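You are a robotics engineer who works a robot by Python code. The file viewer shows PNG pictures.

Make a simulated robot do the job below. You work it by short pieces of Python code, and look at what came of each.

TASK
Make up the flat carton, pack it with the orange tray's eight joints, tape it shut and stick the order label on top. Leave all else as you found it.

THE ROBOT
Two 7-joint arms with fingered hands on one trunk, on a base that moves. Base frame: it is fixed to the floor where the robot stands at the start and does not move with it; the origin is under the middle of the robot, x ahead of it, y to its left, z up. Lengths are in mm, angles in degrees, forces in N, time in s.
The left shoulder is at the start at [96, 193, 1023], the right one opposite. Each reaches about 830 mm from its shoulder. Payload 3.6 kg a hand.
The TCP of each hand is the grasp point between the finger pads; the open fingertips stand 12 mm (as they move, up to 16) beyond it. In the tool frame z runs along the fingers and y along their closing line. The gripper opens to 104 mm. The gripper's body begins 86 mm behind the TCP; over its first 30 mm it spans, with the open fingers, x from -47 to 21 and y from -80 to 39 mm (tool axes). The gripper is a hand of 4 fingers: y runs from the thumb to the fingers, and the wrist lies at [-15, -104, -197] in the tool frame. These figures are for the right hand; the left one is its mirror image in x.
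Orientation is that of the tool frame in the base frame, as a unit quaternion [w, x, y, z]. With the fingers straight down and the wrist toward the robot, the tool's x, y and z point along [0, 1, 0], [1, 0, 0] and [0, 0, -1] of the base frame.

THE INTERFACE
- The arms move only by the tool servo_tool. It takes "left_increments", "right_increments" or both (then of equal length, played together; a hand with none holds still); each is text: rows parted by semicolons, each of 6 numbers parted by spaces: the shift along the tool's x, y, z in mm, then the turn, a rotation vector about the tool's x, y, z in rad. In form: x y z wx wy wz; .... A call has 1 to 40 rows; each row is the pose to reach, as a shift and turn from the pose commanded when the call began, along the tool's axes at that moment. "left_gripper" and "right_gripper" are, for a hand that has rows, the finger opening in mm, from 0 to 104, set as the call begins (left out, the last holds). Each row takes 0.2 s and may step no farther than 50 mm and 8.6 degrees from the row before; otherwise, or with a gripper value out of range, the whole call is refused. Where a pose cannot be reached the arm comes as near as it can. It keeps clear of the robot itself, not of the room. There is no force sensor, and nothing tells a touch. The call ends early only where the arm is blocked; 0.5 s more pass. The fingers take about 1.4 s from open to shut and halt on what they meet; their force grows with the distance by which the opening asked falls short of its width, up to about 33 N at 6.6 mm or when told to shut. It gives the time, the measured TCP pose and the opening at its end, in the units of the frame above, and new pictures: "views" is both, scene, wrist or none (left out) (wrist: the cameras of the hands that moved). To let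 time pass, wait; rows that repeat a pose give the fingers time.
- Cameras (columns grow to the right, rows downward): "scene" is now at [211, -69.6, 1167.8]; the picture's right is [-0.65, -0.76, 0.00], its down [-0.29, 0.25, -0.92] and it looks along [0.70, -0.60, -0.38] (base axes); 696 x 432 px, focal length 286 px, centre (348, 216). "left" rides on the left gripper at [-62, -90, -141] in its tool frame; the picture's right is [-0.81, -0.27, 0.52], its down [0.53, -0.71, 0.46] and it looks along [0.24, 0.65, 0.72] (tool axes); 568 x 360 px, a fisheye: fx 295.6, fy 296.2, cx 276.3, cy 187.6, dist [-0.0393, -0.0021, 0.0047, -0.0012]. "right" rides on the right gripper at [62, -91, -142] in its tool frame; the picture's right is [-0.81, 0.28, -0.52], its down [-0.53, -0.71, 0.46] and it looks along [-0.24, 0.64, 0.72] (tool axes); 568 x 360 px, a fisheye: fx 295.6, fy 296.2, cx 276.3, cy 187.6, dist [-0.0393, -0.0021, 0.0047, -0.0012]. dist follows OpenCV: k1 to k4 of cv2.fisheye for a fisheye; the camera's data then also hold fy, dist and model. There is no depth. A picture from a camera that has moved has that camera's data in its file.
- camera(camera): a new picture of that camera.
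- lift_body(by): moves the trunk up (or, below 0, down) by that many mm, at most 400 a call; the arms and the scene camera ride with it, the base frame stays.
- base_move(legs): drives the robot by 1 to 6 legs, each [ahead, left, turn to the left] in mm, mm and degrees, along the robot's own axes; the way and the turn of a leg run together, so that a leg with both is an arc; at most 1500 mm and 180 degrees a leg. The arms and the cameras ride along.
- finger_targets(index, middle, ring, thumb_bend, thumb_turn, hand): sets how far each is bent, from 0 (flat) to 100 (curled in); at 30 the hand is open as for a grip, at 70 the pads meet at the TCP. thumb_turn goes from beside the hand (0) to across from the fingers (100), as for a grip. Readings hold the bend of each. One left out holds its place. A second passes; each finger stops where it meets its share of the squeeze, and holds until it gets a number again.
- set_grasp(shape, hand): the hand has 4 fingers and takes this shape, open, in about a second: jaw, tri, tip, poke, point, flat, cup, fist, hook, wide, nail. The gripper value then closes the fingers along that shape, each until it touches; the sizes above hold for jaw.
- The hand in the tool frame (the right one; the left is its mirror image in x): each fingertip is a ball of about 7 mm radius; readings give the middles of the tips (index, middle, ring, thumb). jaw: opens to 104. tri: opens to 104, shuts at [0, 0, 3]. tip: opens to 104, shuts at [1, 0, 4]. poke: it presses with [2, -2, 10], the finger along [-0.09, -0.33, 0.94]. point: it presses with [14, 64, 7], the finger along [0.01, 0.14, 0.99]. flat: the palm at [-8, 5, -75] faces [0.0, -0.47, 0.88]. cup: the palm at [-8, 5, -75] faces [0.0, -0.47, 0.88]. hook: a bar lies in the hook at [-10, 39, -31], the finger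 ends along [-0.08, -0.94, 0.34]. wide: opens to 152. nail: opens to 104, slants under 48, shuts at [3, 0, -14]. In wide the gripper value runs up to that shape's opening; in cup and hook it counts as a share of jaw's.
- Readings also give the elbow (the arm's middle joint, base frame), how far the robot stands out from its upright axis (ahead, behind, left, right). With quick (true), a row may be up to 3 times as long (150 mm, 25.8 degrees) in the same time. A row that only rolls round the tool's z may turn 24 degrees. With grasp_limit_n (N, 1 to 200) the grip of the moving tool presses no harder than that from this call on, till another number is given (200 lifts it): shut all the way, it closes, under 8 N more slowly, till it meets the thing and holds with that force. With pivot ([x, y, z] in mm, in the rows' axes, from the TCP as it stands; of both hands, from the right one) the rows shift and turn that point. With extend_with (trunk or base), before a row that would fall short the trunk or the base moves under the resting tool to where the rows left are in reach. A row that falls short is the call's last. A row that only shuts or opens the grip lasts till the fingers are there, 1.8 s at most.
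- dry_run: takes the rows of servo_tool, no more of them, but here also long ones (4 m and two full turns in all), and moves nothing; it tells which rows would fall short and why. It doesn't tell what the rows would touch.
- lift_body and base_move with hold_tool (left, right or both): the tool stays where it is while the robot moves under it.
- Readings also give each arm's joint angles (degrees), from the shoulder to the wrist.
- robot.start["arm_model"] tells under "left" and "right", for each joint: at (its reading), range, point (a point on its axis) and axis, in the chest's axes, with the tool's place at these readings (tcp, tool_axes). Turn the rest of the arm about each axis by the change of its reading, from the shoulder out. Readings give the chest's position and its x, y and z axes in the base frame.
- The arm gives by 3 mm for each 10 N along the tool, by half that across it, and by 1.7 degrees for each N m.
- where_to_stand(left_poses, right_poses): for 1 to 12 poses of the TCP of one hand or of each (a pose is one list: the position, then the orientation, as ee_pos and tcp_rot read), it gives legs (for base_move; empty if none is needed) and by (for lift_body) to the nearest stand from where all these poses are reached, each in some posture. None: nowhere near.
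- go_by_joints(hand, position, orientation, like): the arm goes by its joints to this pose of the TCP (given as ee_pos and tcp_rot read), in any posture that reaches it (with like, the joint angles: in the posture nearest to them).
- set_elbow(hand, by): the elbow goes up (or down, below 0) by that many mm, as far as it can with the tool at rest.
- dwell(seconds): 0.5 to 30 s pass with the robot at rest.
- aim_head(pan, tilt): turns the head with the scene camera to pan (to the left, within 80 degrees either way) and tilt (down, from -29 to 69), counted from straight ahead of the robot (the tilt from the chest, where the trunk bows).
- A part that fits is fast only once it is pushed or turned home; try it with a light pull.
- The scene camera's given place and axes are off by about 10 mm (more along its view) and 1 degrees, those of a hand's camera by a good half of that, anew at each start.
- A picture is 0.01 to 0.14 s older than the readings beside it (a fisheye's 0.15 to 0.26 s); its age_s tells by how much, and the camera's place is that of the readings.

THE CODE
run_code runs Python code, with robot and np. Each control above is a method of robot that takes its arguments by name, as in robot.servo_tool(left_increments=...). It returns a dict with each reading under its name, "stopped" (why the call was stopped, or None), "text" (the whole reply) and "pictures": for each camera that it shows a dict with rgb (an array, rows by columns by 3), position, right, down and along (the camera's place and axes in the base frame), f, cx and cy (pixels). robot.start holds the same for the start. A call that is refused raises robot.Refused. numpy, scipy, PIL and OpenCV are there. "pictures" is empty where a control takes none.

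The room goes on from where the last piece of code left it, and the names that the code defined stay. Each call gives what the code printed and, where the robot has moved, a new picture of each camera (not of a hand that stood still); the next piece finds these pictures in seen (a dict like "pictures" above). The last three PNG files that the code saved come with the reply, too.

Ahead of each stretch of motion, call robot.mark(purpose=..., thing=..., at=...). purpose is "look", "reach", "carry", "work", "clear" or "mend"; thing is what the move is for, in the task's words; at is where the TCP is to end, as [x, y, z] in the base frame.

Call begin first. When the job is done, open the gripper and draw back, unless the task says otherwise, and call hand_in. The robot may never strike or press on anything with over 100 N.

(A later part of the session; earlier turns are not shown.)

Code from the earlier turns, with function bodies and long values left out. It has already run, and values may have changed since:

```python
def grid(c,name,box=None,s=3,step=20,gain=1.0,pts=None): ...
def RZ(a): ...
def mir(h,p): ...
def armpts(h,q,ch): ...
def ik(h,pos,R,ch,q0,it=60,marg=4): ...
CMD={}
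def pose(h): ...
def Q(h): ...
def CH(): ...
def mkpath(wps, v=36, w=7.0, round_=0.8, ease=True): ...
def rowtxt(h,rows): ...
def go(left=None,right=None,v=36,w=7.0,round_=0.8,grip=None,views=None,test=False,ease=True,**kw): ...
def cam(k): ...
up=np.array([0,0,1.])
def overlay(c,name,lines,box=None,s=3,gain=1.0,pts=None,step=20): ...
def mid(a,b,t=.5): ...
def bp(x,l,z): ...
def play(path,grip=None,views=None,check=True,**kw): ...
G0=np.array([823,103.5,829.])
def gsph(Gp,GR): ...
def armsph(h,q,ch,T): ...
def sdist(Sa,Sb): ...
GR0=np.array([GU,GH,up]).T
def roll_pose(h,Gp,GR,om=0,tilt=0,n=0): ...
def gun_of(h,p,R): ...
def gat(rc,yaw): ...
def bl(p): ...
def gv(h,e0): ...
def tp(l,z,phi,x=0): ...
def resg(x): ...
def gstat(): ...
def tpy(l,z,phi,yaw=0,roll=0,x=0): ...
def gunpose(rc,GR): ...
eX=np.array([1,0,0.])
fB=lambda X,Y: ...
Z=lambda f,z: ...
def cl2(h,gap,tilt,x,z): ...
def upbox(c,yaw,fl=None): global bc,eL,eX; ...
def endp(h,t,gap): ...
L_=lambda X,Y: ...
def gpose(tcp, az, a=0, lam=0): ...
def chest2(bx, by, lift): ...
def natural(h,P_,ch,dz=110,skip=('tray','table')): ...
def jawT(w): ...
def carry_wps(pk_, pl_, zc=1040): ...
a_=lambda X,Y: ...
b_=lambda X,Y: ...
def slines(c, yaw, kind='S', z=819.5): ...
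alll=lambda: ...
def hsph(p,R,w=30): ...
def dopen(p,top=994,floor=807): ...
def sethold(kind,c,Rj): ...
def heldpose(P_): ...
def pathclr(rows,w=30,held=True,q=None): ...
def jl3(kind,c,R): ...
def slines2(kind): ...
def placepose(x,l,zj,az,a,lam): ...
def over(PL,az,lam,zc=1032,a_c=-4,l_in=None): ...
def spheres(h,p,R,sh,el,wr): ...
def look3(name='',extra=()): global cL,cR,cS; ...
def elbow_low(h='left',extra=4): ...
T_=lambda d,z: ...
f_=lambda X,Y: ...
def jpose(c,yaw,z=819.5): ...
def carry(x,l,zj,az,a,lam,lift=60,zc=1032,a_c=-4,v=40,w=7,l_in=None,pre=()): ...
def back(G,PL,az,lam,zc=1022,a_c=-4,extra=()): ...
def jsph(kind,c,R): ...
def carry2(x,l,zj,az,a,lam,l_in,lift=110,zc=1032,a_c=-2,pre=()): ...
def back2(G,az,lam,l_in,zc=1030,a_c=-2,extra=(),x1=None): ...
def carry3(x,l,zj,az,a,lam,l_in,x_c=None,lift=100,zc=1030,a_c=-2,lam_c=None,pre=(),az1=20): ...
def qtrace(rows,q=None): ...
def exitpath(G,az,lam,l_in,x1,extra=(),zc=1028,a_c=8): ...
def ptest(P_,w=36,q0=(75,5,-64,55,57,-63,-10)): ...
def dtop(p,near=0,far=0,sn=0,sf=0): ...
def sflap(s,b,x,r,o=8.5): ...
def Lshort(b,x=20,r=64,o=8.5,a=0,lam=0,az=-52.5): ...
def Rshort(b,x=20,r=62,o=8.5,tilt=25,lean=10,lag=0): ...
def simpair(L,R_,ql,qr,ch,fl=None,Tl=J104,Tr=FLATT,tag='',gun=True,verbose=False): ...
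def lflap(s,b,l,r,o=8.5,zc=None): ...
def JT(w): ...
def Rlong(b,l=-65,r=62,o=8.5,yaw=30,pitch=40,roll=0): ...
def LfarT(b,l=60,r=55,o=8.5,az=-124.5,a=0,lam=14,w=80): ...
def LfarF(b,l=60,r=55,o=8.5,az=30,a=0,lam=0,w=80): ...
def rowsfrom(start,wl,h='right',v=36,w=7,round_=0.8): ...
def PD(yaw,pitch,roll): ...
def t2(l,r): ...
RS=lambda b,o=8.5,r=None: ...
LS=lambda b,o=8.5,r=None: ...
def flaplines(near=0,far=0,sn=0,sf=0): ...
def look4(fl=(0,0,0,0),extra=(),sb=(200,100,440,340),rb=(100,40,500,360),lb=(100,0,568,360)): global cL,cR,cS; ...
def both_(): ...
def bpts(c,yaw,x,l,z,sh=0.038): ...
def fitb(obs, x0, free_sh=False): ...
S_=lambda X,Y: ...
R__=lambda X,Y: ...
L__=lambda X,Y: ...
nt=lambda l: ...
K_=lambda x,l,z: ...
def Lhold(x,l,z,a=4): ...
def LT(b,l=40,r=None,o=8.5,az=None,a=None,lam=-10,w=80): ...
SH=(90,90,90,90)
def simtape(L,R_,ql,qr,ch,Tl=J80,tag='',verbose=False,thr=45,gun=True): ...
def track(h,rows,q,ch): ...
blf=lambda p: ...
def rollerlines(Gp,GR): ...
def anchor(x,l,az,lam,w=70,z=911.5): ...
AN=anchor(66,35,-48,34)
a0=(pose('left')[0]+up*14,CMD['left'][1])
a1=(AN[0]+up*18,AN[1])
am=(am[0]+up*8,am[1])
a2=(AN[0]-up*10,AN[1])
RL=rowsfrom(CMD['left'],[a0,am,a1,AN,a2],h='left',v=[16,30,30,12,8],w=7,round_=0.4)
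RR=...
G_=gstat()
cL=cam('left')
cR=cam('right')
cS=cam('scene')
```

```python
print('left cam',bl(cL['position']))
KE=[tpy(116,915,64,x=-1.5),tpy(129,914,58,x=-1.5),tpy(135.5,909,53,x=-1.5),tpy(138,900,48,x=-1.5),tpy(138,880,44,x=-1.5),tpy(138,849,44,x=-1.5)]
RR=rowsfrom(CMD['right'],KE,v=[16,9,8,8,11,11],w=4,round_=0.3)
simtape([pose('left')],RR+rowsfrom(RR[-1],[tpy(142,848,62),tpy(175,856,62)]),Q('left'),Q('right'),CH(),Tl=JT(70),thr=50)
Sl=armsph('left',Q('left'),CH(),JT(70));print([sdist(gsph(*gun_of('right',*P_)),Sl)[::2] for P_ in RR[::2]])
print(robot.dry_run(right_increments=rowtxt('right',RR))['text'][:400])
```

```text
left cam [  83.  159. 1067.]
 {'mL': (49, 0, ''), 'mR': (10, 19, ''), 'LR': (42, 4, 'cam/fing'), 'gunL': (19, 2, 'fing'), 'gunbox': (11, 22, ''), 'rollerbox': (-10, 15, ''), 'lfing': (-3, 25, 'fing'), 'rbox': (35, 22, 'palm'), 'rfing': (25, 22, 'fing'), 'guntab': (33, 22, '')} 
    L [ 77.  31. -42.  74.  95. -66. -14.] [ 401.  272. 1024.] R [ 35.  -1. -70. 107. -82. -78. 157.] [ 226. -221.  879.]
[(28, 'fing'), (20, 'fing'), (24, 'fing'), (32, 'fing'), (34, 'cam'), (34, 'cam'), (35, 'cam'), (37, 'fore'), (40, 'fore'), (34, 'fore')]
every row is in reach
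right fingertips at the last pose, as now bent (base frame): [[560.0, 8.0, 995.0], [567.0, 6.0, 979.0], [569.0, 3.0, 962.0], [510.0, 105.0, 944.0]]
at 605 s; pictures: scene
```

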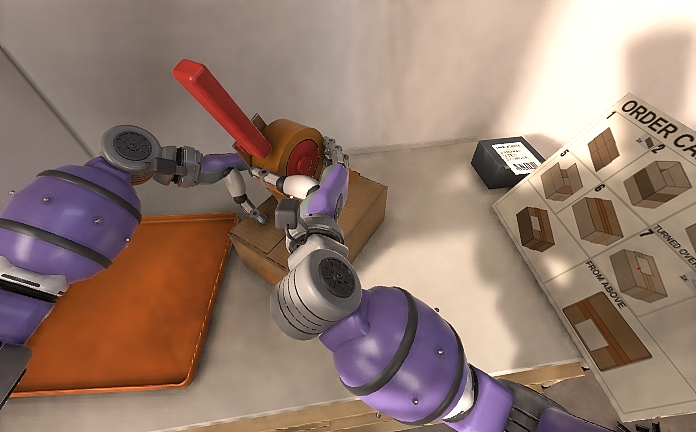

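```python
robot.mark(purpose='work',thing='tape the carton shut',at=[float(x) for x in KE[-1][0]])
play({'right':RR});G_=gstat();print(gv('left',np.zeros(3)))
cL=cam('left');overlay(cL,'l.png',rollerlines(*G_),None,2.4,gain=1.6)
cR=cam('right');overlay(cR,'r.png',rollerlines(*G_),None,2.4,gain=1.7)
cS=cam('scene');overlay(cS,'s.png',rollerlines(*G_)+flaplines(*SH),(160,100,420,340),4.5,gain=1.3)
```

```text
roller [ -1.3 142.1 847.3] phi 44.8 ('give x,l,z', array([ 0.2,  2.5, -1.1]), 'rot', array([0.8, 0.1, 0.3])) q [ 38.   3. -75.  98. -93. -77. 162.] w 106.0
('give x,l,z', array([ 0.4, -1.9, 11.1]), 'rot', array([0.7, 0.2, 0.3]))
at 610 s; pictures: scene, right, left, l.png, r.png, s.png
```

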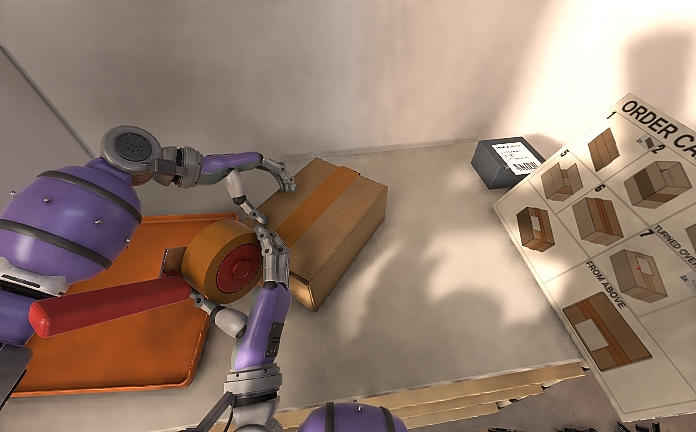

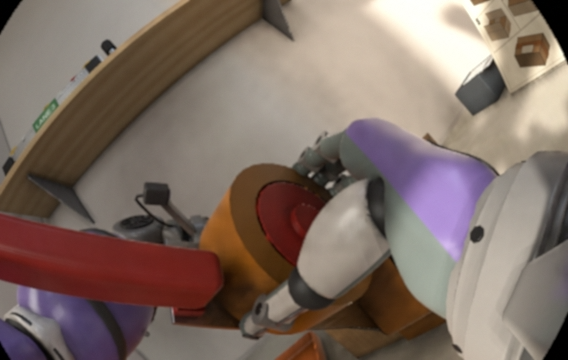

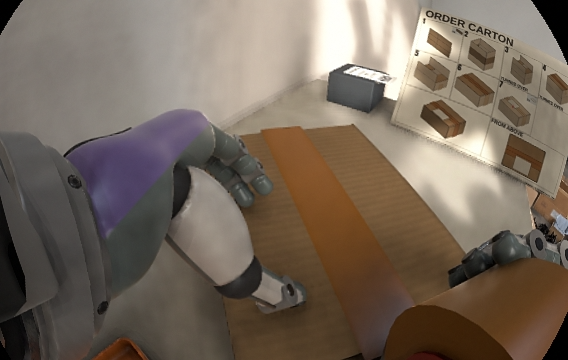

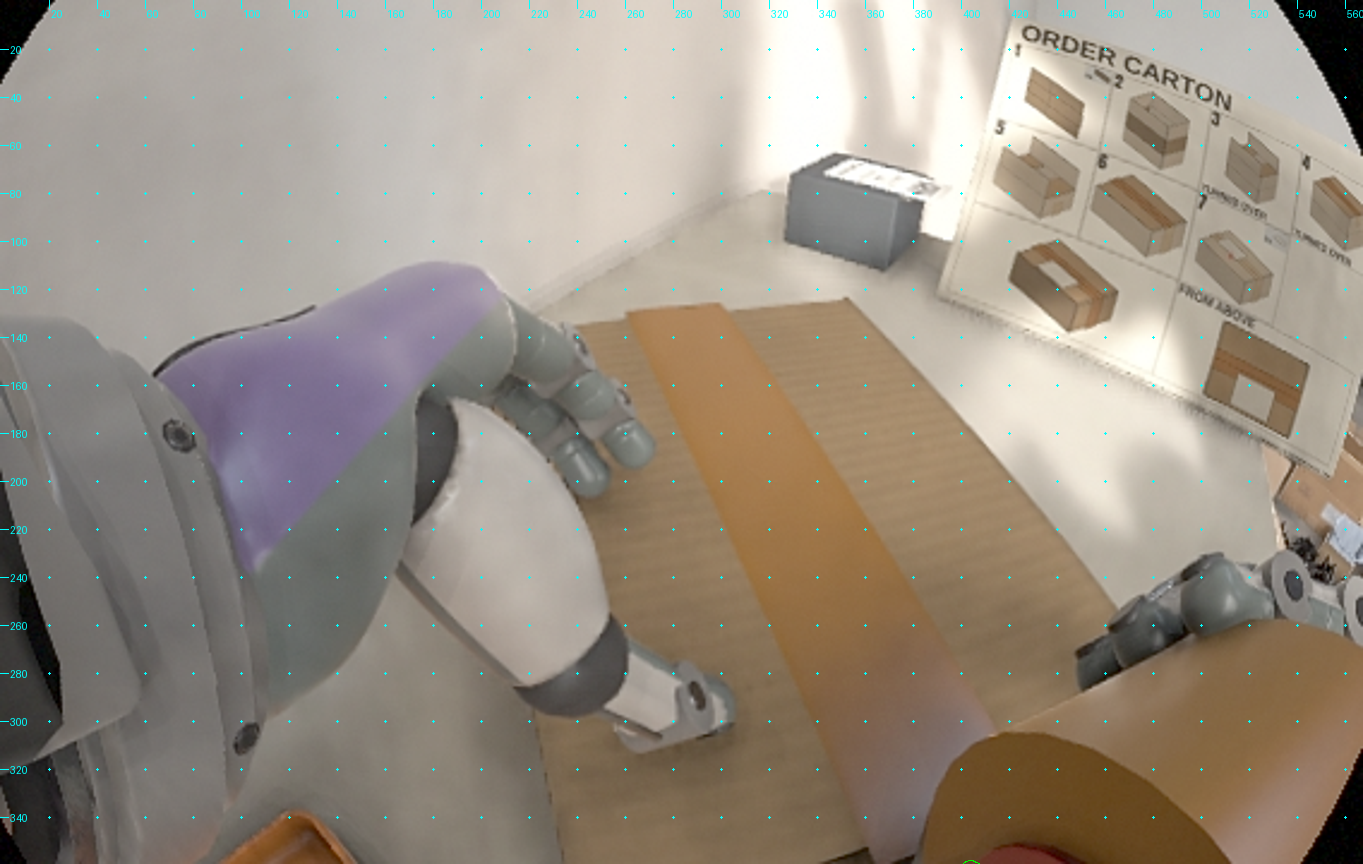

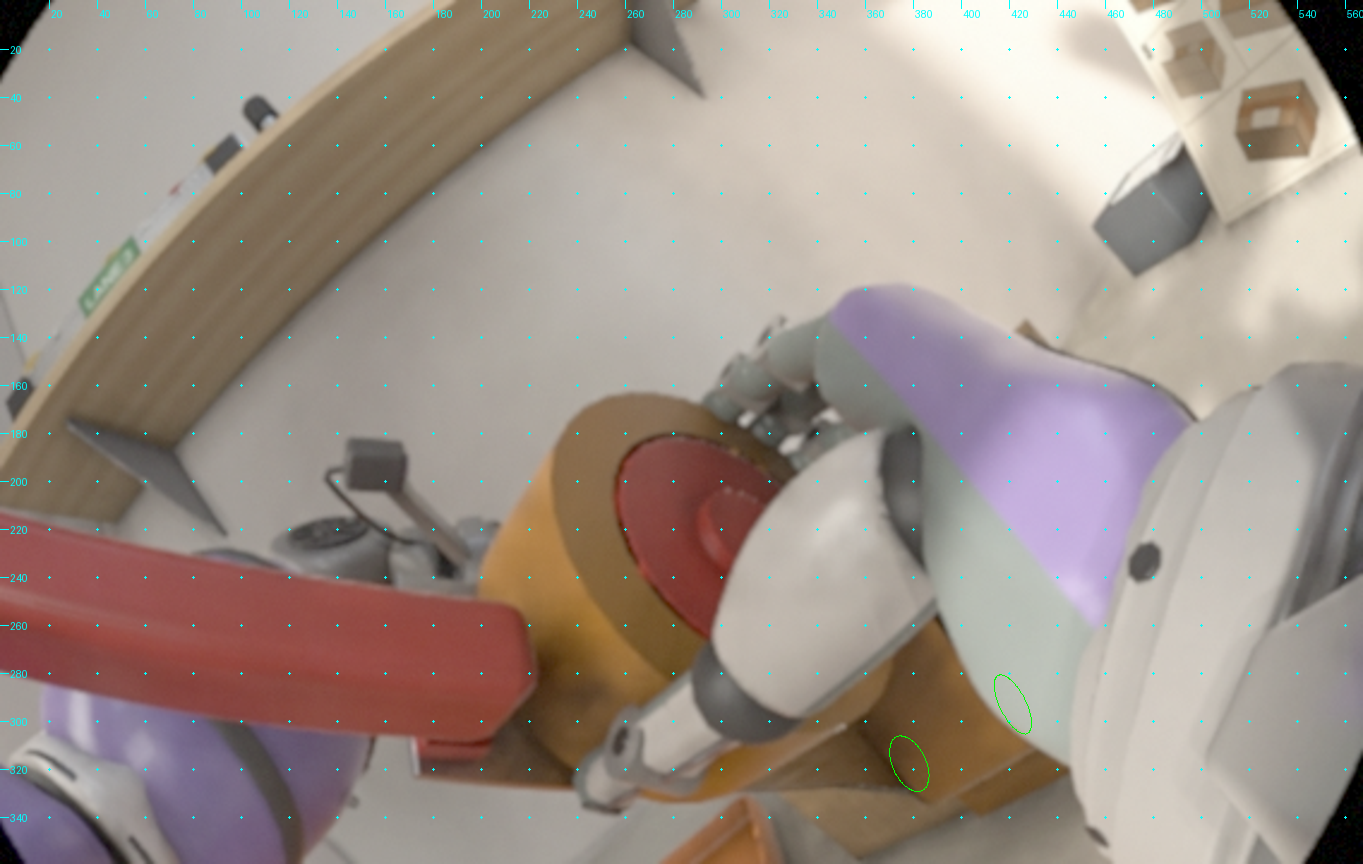

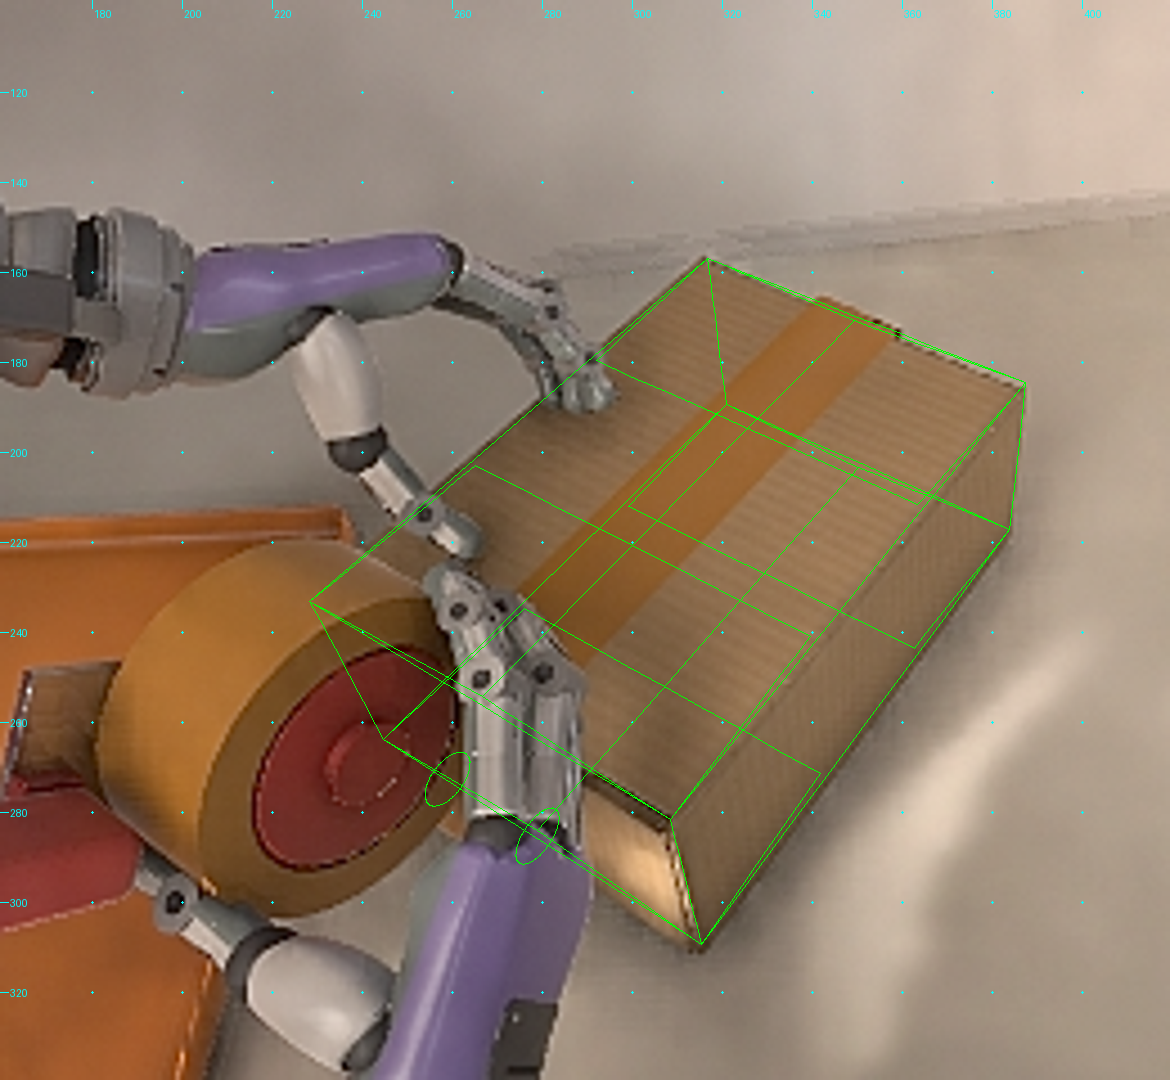

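```python
robot.mark(purpose='work',thing='cut the tape',at=[float(x) for x in tpy(139,848,61)[0]])
go(right=[tpy(139,848,61,x=-1.5)],v=10,w=3.5);G_=gstat();print(gv('left',np.zeros(3)))
cL=cam('left');overlay(cL,'l.png',rollerlines(*G_),None,2.4,gain=1.6)
cR=cam('right');overlay(cR,'r.png',rollerlines(*G_),None,2.4,gain=1.9)
cS=cam('scene');overlay(cS,'s.png',rollerlines(*G_)+flaplines(*SH),(160,100,420,340),4.5,gain=1.3)
```

```text
roller [ -1.  148.3 847.5] phi 62.3 ('give x,l,z', array([ 0.6,  6.4, -0.2]), 'rot', array([1.3, 0.1, 1. ])) q [ 36.   2. -67. 108. -78. -75. 158.] w 106.1
('give x,l,z', array([ 0.2,  0.3, 10.3]), 'rot', array([0.6, 0. , 0.1]))
at 612 s; pictures: scene, right, l.png, r.png, s.png
```

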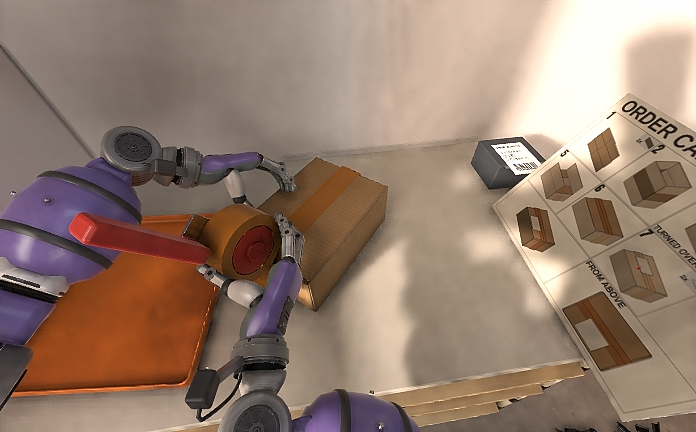

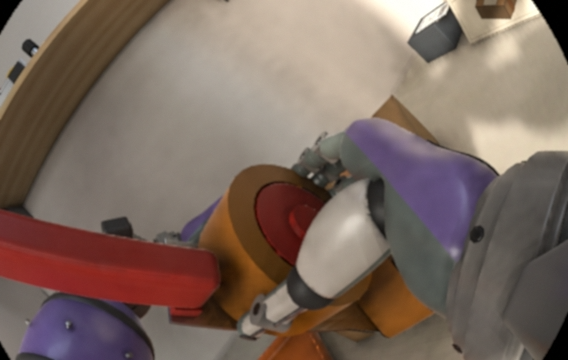

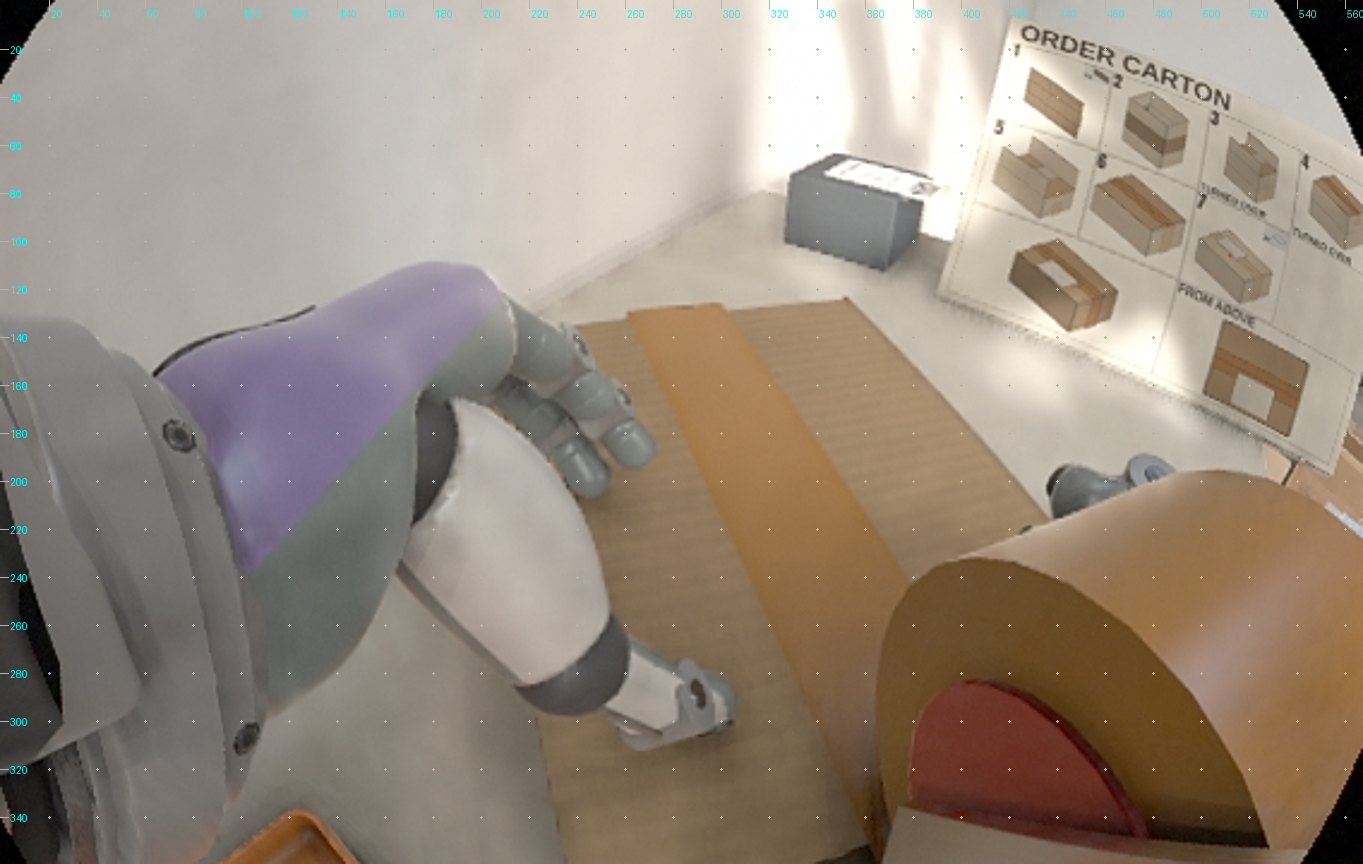

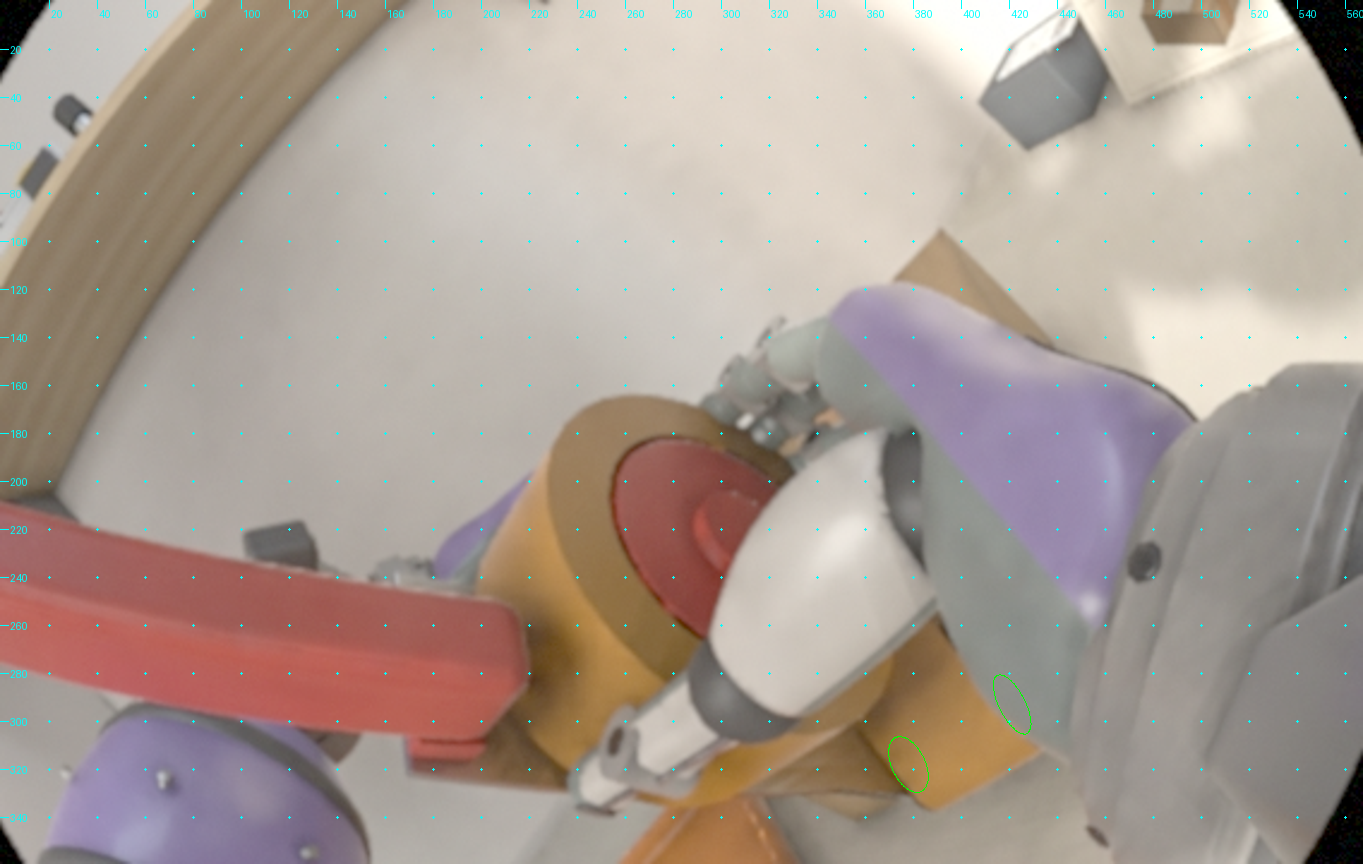

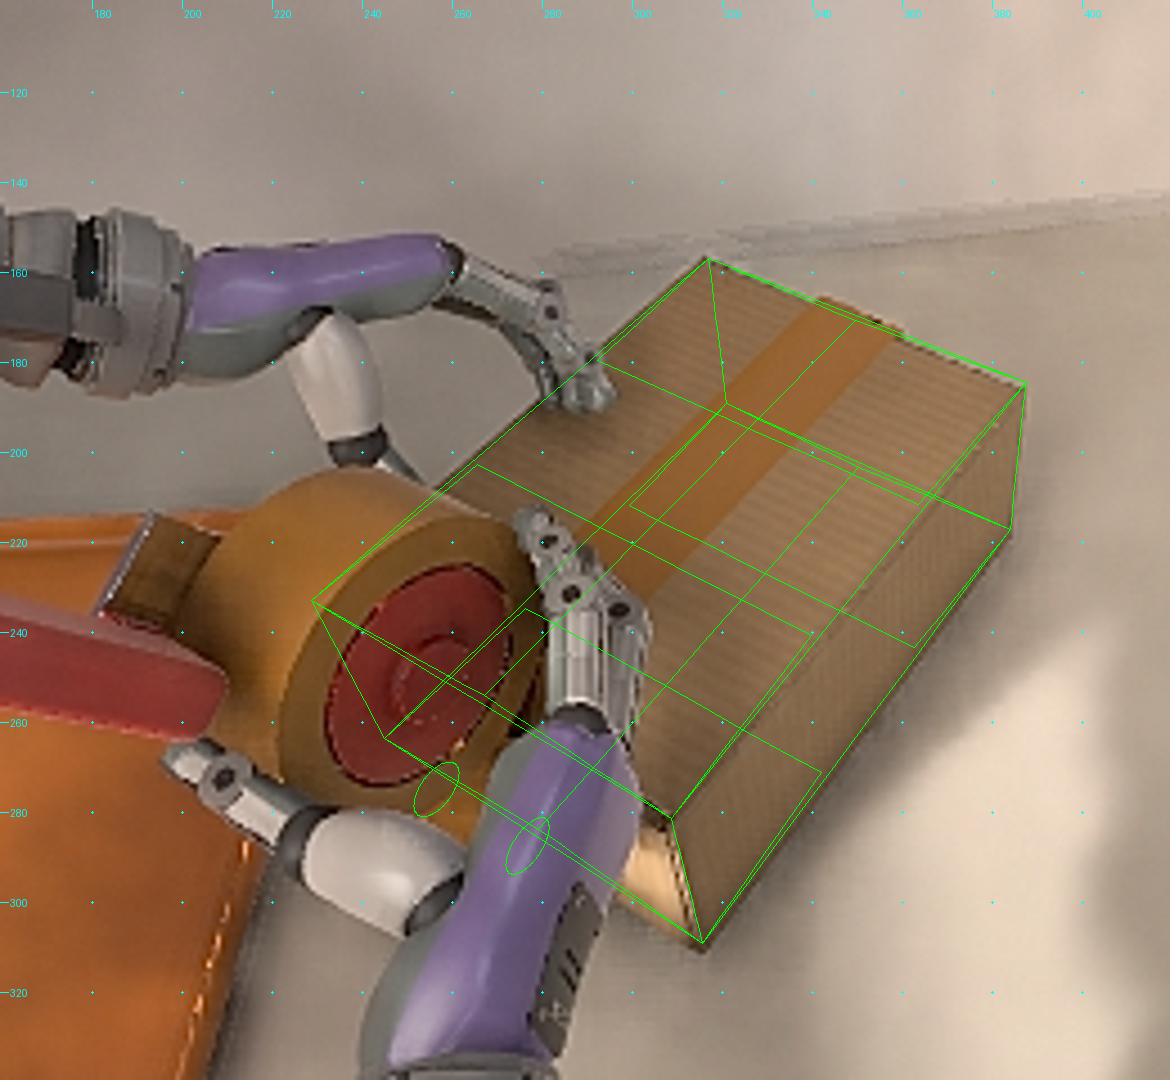

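```python
RR=rowsfrom(CMD['right'],[tpy(156,848,62,x=-1.5),tpy(186,868,66,x=-1.5)],v=[9,14],w=4)
simtape([pose('left')],RR,Q('left'),Q('right'),CH(),Tl=JT(70),thr=50)
robot.mark(purpose='work',thing='cut the tape',at=[float(x) for x in RR[-1][0]])
play({'right':RR});G_=gstat();print(gv('left',np.zeros(3)))
cL=cam('left');overlay(cL,'l.png',rollerlines(*G_),None,2.4,gain=1.6)
cR=cam('right');overlay(cR,'r.png',rollerlines(*G_),None,2.4,gain=1.9)
cS=cam('scene');grid(cS,'s.png',(160,100,420,340),4.5,gain=1.3)
```

```text
{'mL': (49, 0, ''), 'mR': (13, 0, ''), 'gunL': (37, 5, 'fore'), 'gunbox': (10, 0, ''), 'rollerbox': (-10, 0, ''), 'lfing': (-4, 0, 'fing'), 'rbox': (32, 0, 'palm'), 'rfing': (25, 0, 'fing'), 'guntab': (45, 3, '')} 
    L [ 77.  31. -42.  74.  95. -66. -14.] [ 399.  274. 1023.] R [ 34.  -3. -69. 110. -79. -78. 154.] [ 221. -211.  879.]
roller [ -0.6 185.4 866.9] phi 65.5 ('give x,l,z', array([ 0.6,  0.5, -1.1]), 'rot', array([-0.5, -0.1,  0.1])) q [ 37.  -2. -72. 110. -77. -82. 155.] w 107.0
('give x,l,z', array([ 0.2, -1.5, 11.6]), 'rot', array([0.6, 0.2, 0.2]))
at 613 s; pictures: scene, right, l.png, r.png, s.png
```

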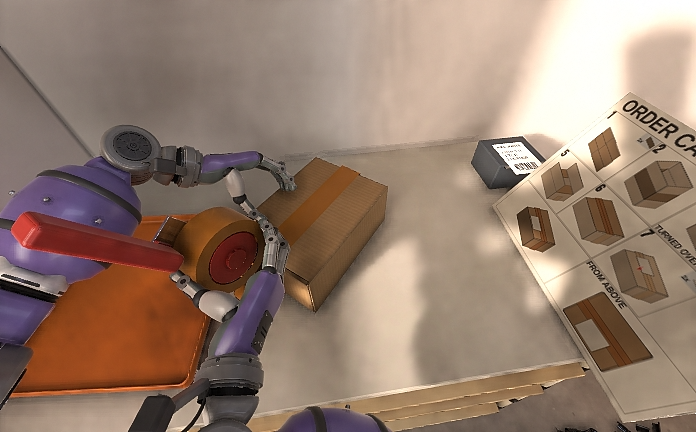

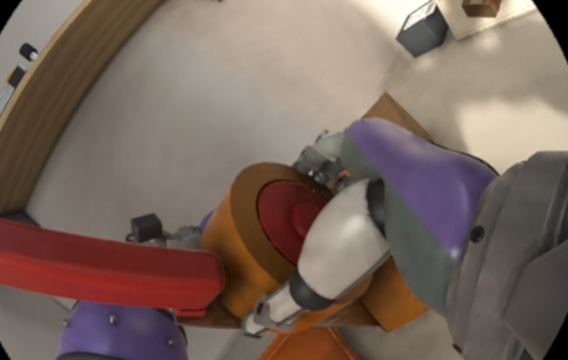

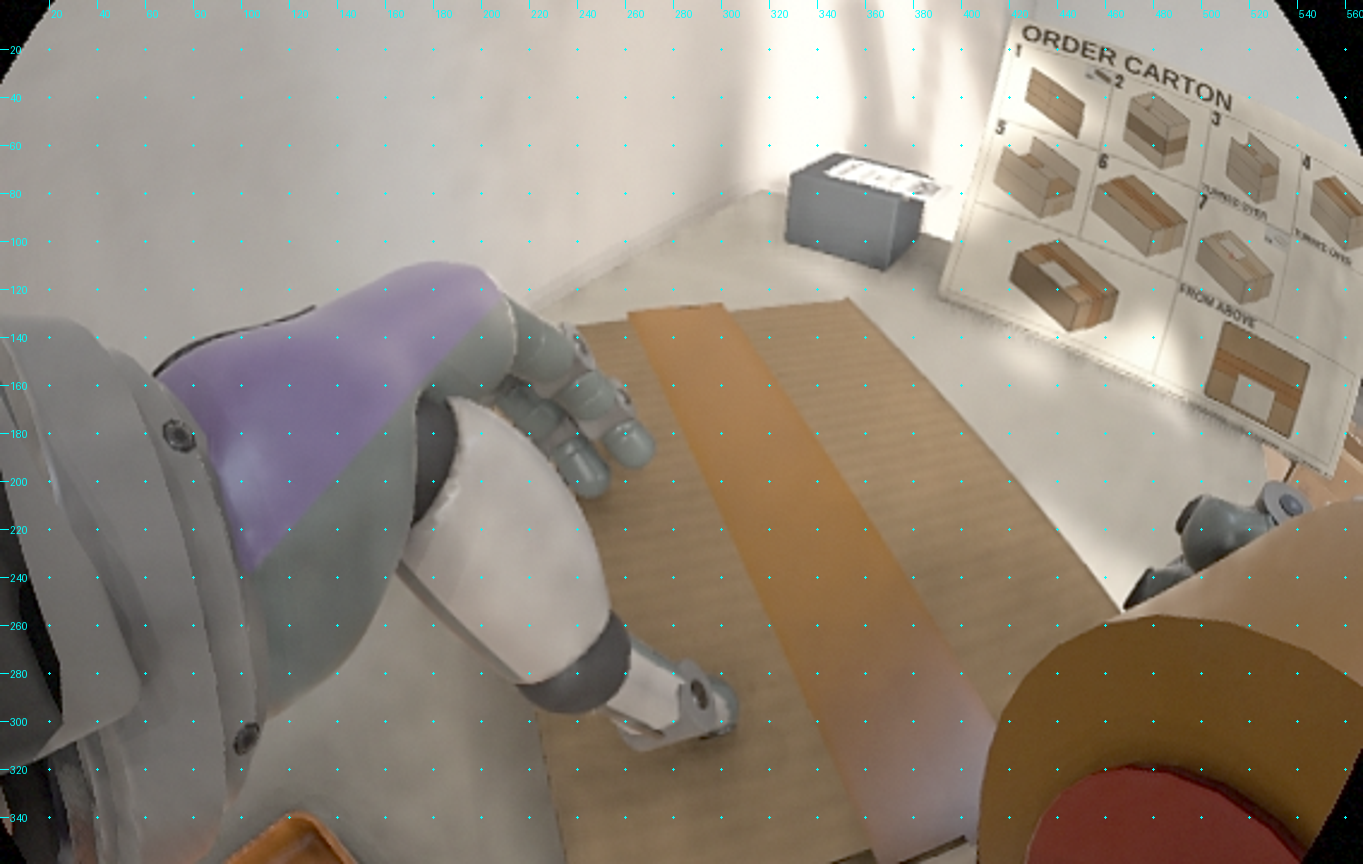

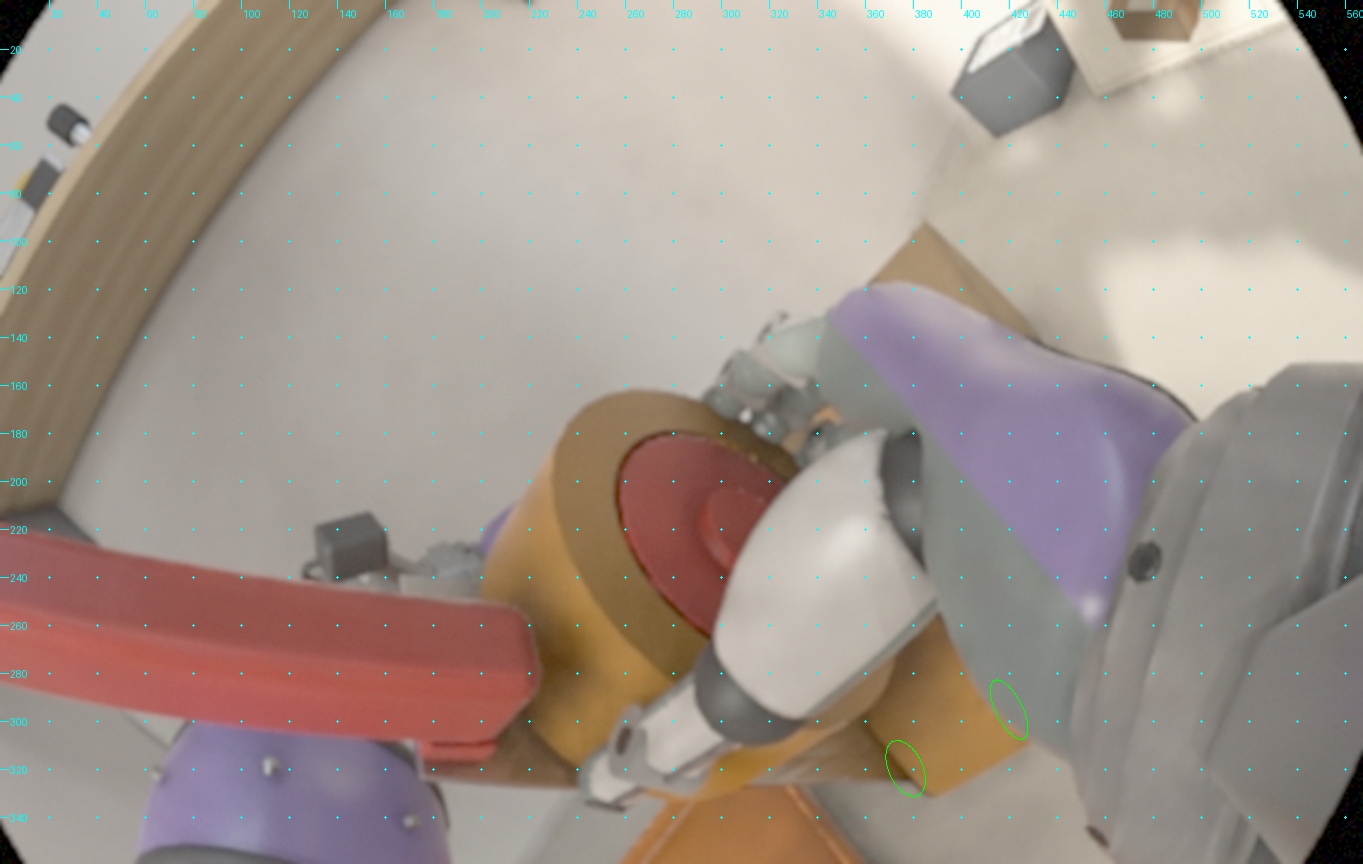

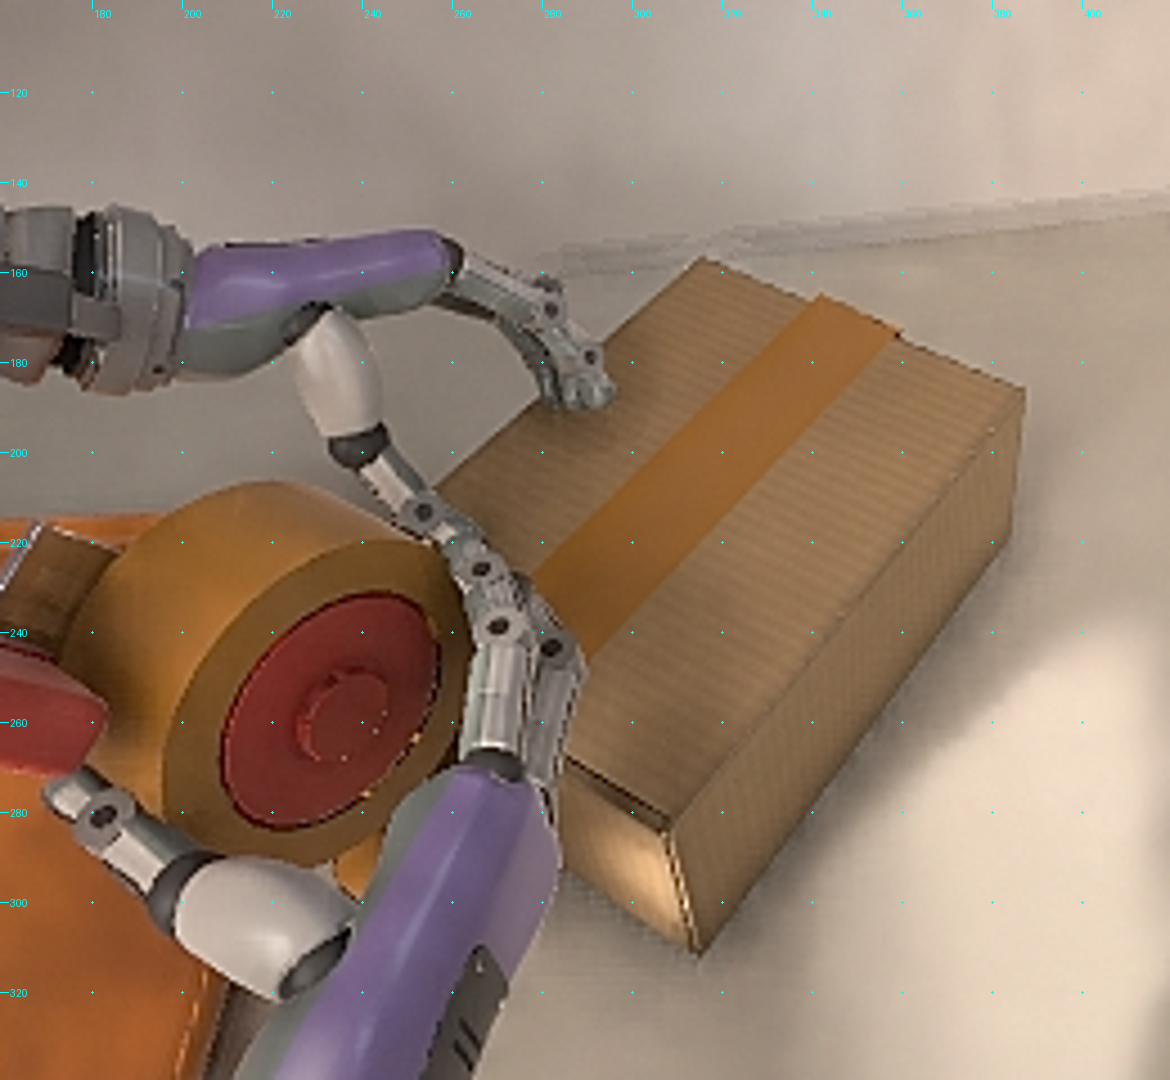

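```python
print(G0,np.degrees(np.arctan2(GR0[1,0],GR0[0,0])))
for lift in(168,145,120,100):
  for by in(-65.5,-20):
    ch=chest2(105.5,by,lift);out=[]
    for om in(-30,-15,0,10,25,40):
        best=None
        P_=roll_pose('left',G0,GR0,om,15,1)
        for q0_ in([80,25,-30,40,60,-70,-20],[60,10,0,40,0,-70,20],[70,20,-50,40,90,-60,-30]):
            q,e=ik('left',*P_,ch,np.array(q0_,float),marg=1)
            if best is None or e<best[0]-.5: best=(e,q)
        out.append((om,round(best[0]),round(best[1][3])))
    print(lift,by,out)
```

```text
[823.  103.5 829. ] -5.910070326458969
168 -65.5 [(-30, 56, 23), (-15, 31, 23), (0, 1, 11), (10, 0, 25), (25, 0, 22), (40, 12, 23)]
168 -20 [(-30, 46, 23), (-15, 19, 22), (0, 0, 25), (10, 0, 31), (25, 0, 24), (40, 15, 3)]
145 -65.5 [(-30, 39, 23), (-15, 6, 7), (0, 0, 35), (10, 0, 40), (25, 0, 39), (40, 0, 24)]
145 -20 [(-30, 30, 3), (-15, 0, 24), (0, 0, 40), (10, 0, 43), (25, 0, 40), (40, 0, 22)]
120 -65.5 [(-30, 25, 3), (-15, 0, 30), (0, 0, 46), (10, 0, 49), (25, 0, 49), (40, 0, 39)]
120 -20 [(-30, 11, 3), (-15, 0, 39), (0, 0, 50), (10, 0, 52), (25, 0, 49), (40, 0, 38)]
100 -65.5 [(-30, 13, 23), (-15, 0, 39), (0, 0, 52), (10, 0, 55), (25, 0, 54), (40, 0, 46)]
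100 -20 [(-30, 0, 17), (-15, 0, 46), (0, 0, 55), (10, 0, 57), (25, 0, 55), (40, 0, 45)]
at 613 s; pictures: none, as the robot has not moved
```

```python
ch168=CH();ZG=904.5+28
def laypath(rc,psi):
    fin=gunpose([rc[0],rc[1],ZG],RZ(psi));above=(fin[0]+up*45,fin[1])
    s0=tpy(190,935,66,x=-25)
    m=mid(s0,above,.5);m=(m[0]+up*40,m[1])
    return [s0,m,above,fin]
for xl in((0,0),(-20,-40),(-20,40)):
  rc=bp(xl[0],xl[1],ZG)
  for psi in(-10,10,30,47):
    rows=rowsfrom(CMD['right'],laypath(rc,psi));q,m_,W_=track('right',rows,Q('right'),ch168)
    out=[]
    for om in(-10,5,20):
        P_=roll_pose('left',*gat(rc,psi),om,15,1);rl=rowsfrom(pose('left'),[(pose('left')[0]+up*80,pose('left')[1]),(P_[0]+up*90,P_[1]),P_],h='left')
        ql,ml,Wl=track('left',rl,Q('left'),ch168);out.append((om,ml,Wl,np.round(ql).astype(int).tolist()))
    print(xl,psi,'R',len(rows),m_,W_,np.round(q),np.round(armpts('right',q,ch168)[3]));[print('      ',o) for o in out]
```

```text
(0, 0) -10 R 19 3 {} [  63.  -10.  -42.   93.  -35. -108.   59.] [ 369. -182.  953.]
       (-10, 31, {}, [83, 28, -66, 110, 23, -72, 53])
       (5, 23, {}, [86, 23, -71, 109, 16, -85, 69])
       (20, 11, {}, [89, 17, -75, 104, 13, -98, 81])
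(0, 0) 10 R 19 9 {} [  64.    3.  -47.  105.  -15. -100.   54.] [ 379. -253.  950.]
       (-10, 19, {}, [87, 21, -72, 108, 14, -90, 73])
       (5, 7, {}, [90, 15, -76, 102, 13, -102, 85])
       (20, 1, {}, [101, 9, -88, 93, 25, -109, 105])
(0, 0) 30 R 20 9 {} [ 70.  18. -52. 111.   6. -87.  51.] [ 393. -330.  975.]
       (-10, 3, {}, [91, 13, -76, 100, 13, -106, 88])
       (5, 1, {}, [106, 7, -93, 90, 32, -109, 112])
       (20, 1, {}, [114, -1, -104, 78, 50, -110, 127])
(0, 0) 47 R 21 7 {} [ 78.  30. -61. 112.  25. -70.  46.] [ 403. -390. 1021.]
       (-10, 1, {}, [108, 6, -95, 88, 35, -110, 115])
       (5, 1, {}, [115, -2, -105, 76, 52, -110, 128])
       (20, 1, {}, [119, -11, -112, 60, 68, -110, 135])
(-20, -40) -10 R 19 4 {} [  64.   -4.  -40.   96.  -30. -106.   58.] [ 376. -216.  952.]
       (-10, 36, {}, [86, 21, -68, 103, 22, -72, 54])
       (5, 24, {}, [89, 16, -73, 100, 15, -85, 70])
       (20, 13, {}, [91, 9, -76, 95, 13, -96, 82])
(-20, -40) 10 R 19 11 {} [ 65.  10. -45. 107. -10. -98.  53.] [ 382. -289.  955.]
       (-10, 20, {}, [90, 14, -74, 99, 14, -89, 74])
       (5, 9, {}, [92, 7, -77, 92, 13, -100, 85])
       (20, 1, {}, [96, 0, -80, 82, 16, -109, 97])
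(-20, -40) 30 R 20 8 {} [ 70.  25. -50. 111.  12. -83.  50.] [ 388. -366.  987.]
       (-10, 6, {}, [93, 5, -77, 89, 13, -103, 89])
       (5, 1, {}, [101, -2, -87, 78, 25, -109, 105])
       (20, 1, {}, [110, -10, -98, 63, 44, -109, 120])
(-20, -40) 47 R 21 6 {} [ 79.  36. -60. 110.  30. -64.  43.] [ 393. -421. 1036.]
       (-10, 1, {}, [103, -3, -89, 76, 28, -109, 108])
       (5, 1, {}, [111, -11, -100, 61, 46, -109, 121])
       (20, 1, {}, [112, -22, -106, 38, 57, -109, 124])
(-20, 40) -10 R 19 1 {} [  55.  -14.  -43.  100.  -44. -110.   55.] [ 334. -161.  935.]
       (-10, 21, {}, [80, 33, -66, 121, 21, -77, 56])
       (5, 17, {}, [84, 27, -72, 120, 14, -91, 72])
       (20, 4, {}, [87, 21, -76, 115, 12, -105, 84])
(-20, 40) 10 R 19 4 {} [  60.    1.  -49.  112.  -21. -106.   53.] [ 358. -241.  934.]
       (-10, 13, {}, [85, 25, -74, 118, 13, -96, 76])
       (5, 1, {}, [91, 19, -80, 113, 15, -108, 91])
       (20, 1, {}, [111, 12, -100, 105, 37, -110, 120])
(-20, 40) 30 R 20 7 {} [ 65.  16. -53. 119.   1. -94.  51.] [ 377. -320.  957.]
       (-10, 1, {}, [100, 17, -89, 110, 23, -109, 103])
       (5, 1, {}, [114, 9, -103, 101, 43, -110, 126])
       (20, 1, {}, [120, 1, -110, 91, 60, -110, 138])
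(-20, 40) 47 R 21 5 {} [ 74.  29. -60. 120.  20. -77.  49.] [ 392. -385. 1003.]
       (-10, 1, {}, [115, 8, -104, 100, 46, -110, 128])
       (5, 1, {}, [121, 0, -111, 89, 62, -110, 140])
       (20, 1, {}, [124, -7, -116, 76, 76, -110, 147])
at 613 s; pictures: none, as the robot has not moved
```

```python
rcH=bp(-15,-35,ZG);PSI=5
fin=gunpose(rcH,RZ(PSI));above=(fin[0]+up*40,fin[1])
LG=roll_pose('left',*gat(rcH,PSI),3,15,1)
best=[]
for s0 in (tpy(185,945,62,x=-35),tpy(150,960,62,x=-50)):
  for dz,dx in((30,0),(45,-30),(30,40)):
    m=mid(s0,above,.5);m=(m[0]+up*dz+np.array([dx,0,0]),m[1])
    for wait in([720,170,1040],[760,170,1020]):
        l0=(pose('left')[0]+up*40+eX*15,CMD['left'][1]);lw=(np.array(wait,float),mid(l0,LG,.6)[1]);lm=mid(l0,lw,.8)
        path=mkpath({'right':[s0,m,above],'left':[l0,lm,lw]},v=30,w=6.5)
        print(np.round(s0[0]),dz,dx,wait,len(path['right']),end=' ');simtape(path['left'],path['right'],Q('left'),Q('right'),ch168,Tl=JT(70),thr=40)
```

```text
[ 504.   41. 1070.] 30 0 [720, 170, 1040] 19  {'mR': (9, 16, ''), 'gunL': (35, 9, 'cam'), 'gunbox': (37, 18, ''), 'rollerbox': (20, 6, ''), 'lfing': (-8, 0, 'fing')} 
    L [ 86.  53. -41.  95.  69. -66.  22.] [ 358.  367. 1101.] R [  69.    4.  -43.  105.  -14. -106.   52.] [ 398. -259.  969.]
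[ 504.   41. 1070.] 30 0 [760, 170, 1020] 19  {'mR': (9, 16, ''), 'gunL': (37, 0, 'fore'), 'gunbox': (37, 18, ''), 'rollerbox': (20, 6, ''), 'lfing': (-8, 0, 'fing')} 
    L [ 88.  47. -43.  84.  68. -64.  16.] [ 383.  343. 1096.] R [  69.    4.  -43.  105.  -14. -106.   52.] [ 398. -259.  969.]
[ 504.   41. 1070.] 45 -30 [720, 170, 1040] 19  {'mR': (7, 9, ''), 'gunL': (37, 0, 'fore'), 'gunbox': (37, 18, ''), 'rollerbox': (26, 0, ''), 'lfing': (-8, 0, 'fing')} 
    L [ 86.  53. -41.  95.  69. -66.  22.] [ 358.  367. 1101.] R [  67.    2.  -40.  105.  -17. -105.   49.] [ 391. -248.  962.]
[ 504.   41. 1070.] 45 -30 [760, 170, 1020] 19  {'mR': (7, 9, ''), 'gunL': (37, 0, 'fore'), 'gunbox': (37, 18, ''), 'rollerbox': (26, 0, ''), 'lfing': (-8, 0, 'fing')} 
    L [ 88.  47. -43.  84.  68. -64.  16.] [ 383.  343. 1096.] R [  67.    2.  -40.  105.  -17. -105.   49.] [ 391. -248.  962.]
[ 504.   41. 1070.] 30 40 [720, 170, 1040] 19  {'mR': (9, 18, ''), 'gunL': (11, 9, 'cam'), 'gunbox': (37, 18, ''), 'rollerbox': (20, 5, ''), 'lfing': (-8, 0, 'fing')} 
    L [ 86.  53. -41.  95.  69. -66.  22.] [ 358.  367. 1101.] R [  70.    6.  -44.  105.  -12. -106.   54.] [ 403. -266.  974.]
[ 504.   41. 1070.] 30 40 [760, 170, 1020] 19  {'mR': (9, 18, ''), 'gunL': (25, 10, 'cam'), 'gunbox': (37, 18, ''), 'rollerbox': (20, 5, ''), 'lfing': (-8, 0, 'fing')} 
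    L [ 88.  47. -43.  84.  68. -64.  16.] [ 383.  343. 1096.] R [  70.    6.  -44.  105.  -12. -106.   54.] [ 403. -266.  974.]
[ 519.    6. 1085.] 30 0 [720, 170, 1040] 20  {'mR': (8, 8, ''), 'gunL': (38, 0, 'fore'), 'gunbox': (37, 19, ''), 'rollerbox': (17, 1, ''), 'lfing': (-8, 0, 'fing')} 
    L [ 86.  53. -41.  95.  69. -66.  22.] [ 358.  367. 1101.] R [  71.    6.  -45.  105.  -11. -106.   55.] [ 405. -269.  976.]
[ 519.    6. 1085.] 30 0 [760, 170, 1020] 20  {'mR': (8, 8, ''), 'gunL': (38, 0, 'fore'), 'gunbox': (37, 19, ''), 'rollerbox': (17, 1, ''), 'lfing': (-8, 0, 'fing')} 
    L [ 88.  47. -43.  84.  68. -64.  16.] [ 383.  343. 1096.] R [  71.    6.  -45.  105.  -11. -106.   55.] [ 405. -269.  976.]
[ 519.    6. 1085.] 45 -30 [720, 170, 1040] 20  {'mR': (4, 9, ''), 'gunL': (38, 0, 'fore'), 'gunbox': (37, 19, ''), 'rollerbox': (17, 1, ''), 'lfing': (-8, 0, 'fing')} 
    L [ 86.  53. -41.  95.  69. -66.  22.] [ 358.  367. 1101.] R [  69.    4.  -43.  105.  -14. -106.   52.] [ 399. -259.  969.]
[ 519.    6. 1085.] 45 -30 [760, 170, 1020] 20  {'mR': (4, 9, ''), 'gunL': (38, 0, 'fore'), 'gunbox': (37, 19, ''), 'rollerbox': (17, 1, ''), 'lfing': (-8, 0, 'fing')} 
    L [ 88.  47. -43.  84.  68. -64.  16.] [ 383.  343. 1096.] R [  69.    4.  -43.  105.  -14. -106.   52.] [ 399. -259.  969.]
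[ 519.    6. 1085.] 30 40 [720, 170, 1040] 20  {'mR': (8, 18, ''), 'gunL': (22, 10, 'cam'), 'gunbox': (37, 19, ''), 'rollerbox': (17, 1, ''), 'lfing': (-8, 0, 'fing')} 
    L [ 86.  53. -41.  95.  69. -66.  22.] [ 358.  367. 1101.] R [  72.    7.  -47.  105.   -9. -107.   57.] [ 409. -276.  982.]
[ 519.    6. 1085.] 30 40 [760, 170, 1020] 20  {'mR': (8, 18, ''), 'gunL': (33, 10, 'cam'), 'gunbox': (37, 19, ''), 'rollerbox': (17, 1, ''), 'lfing': (-8, 0, 'fing')} 
    L [ 88.  47. -43.  84.  68. -64.  16.] [ 383.  343. 1096.] R [  72.    7.  -47.  105.   -9. -107.   57.] [ 409. -276.  982.]
at 613 s; pictures: none, as the robot has not moved
```

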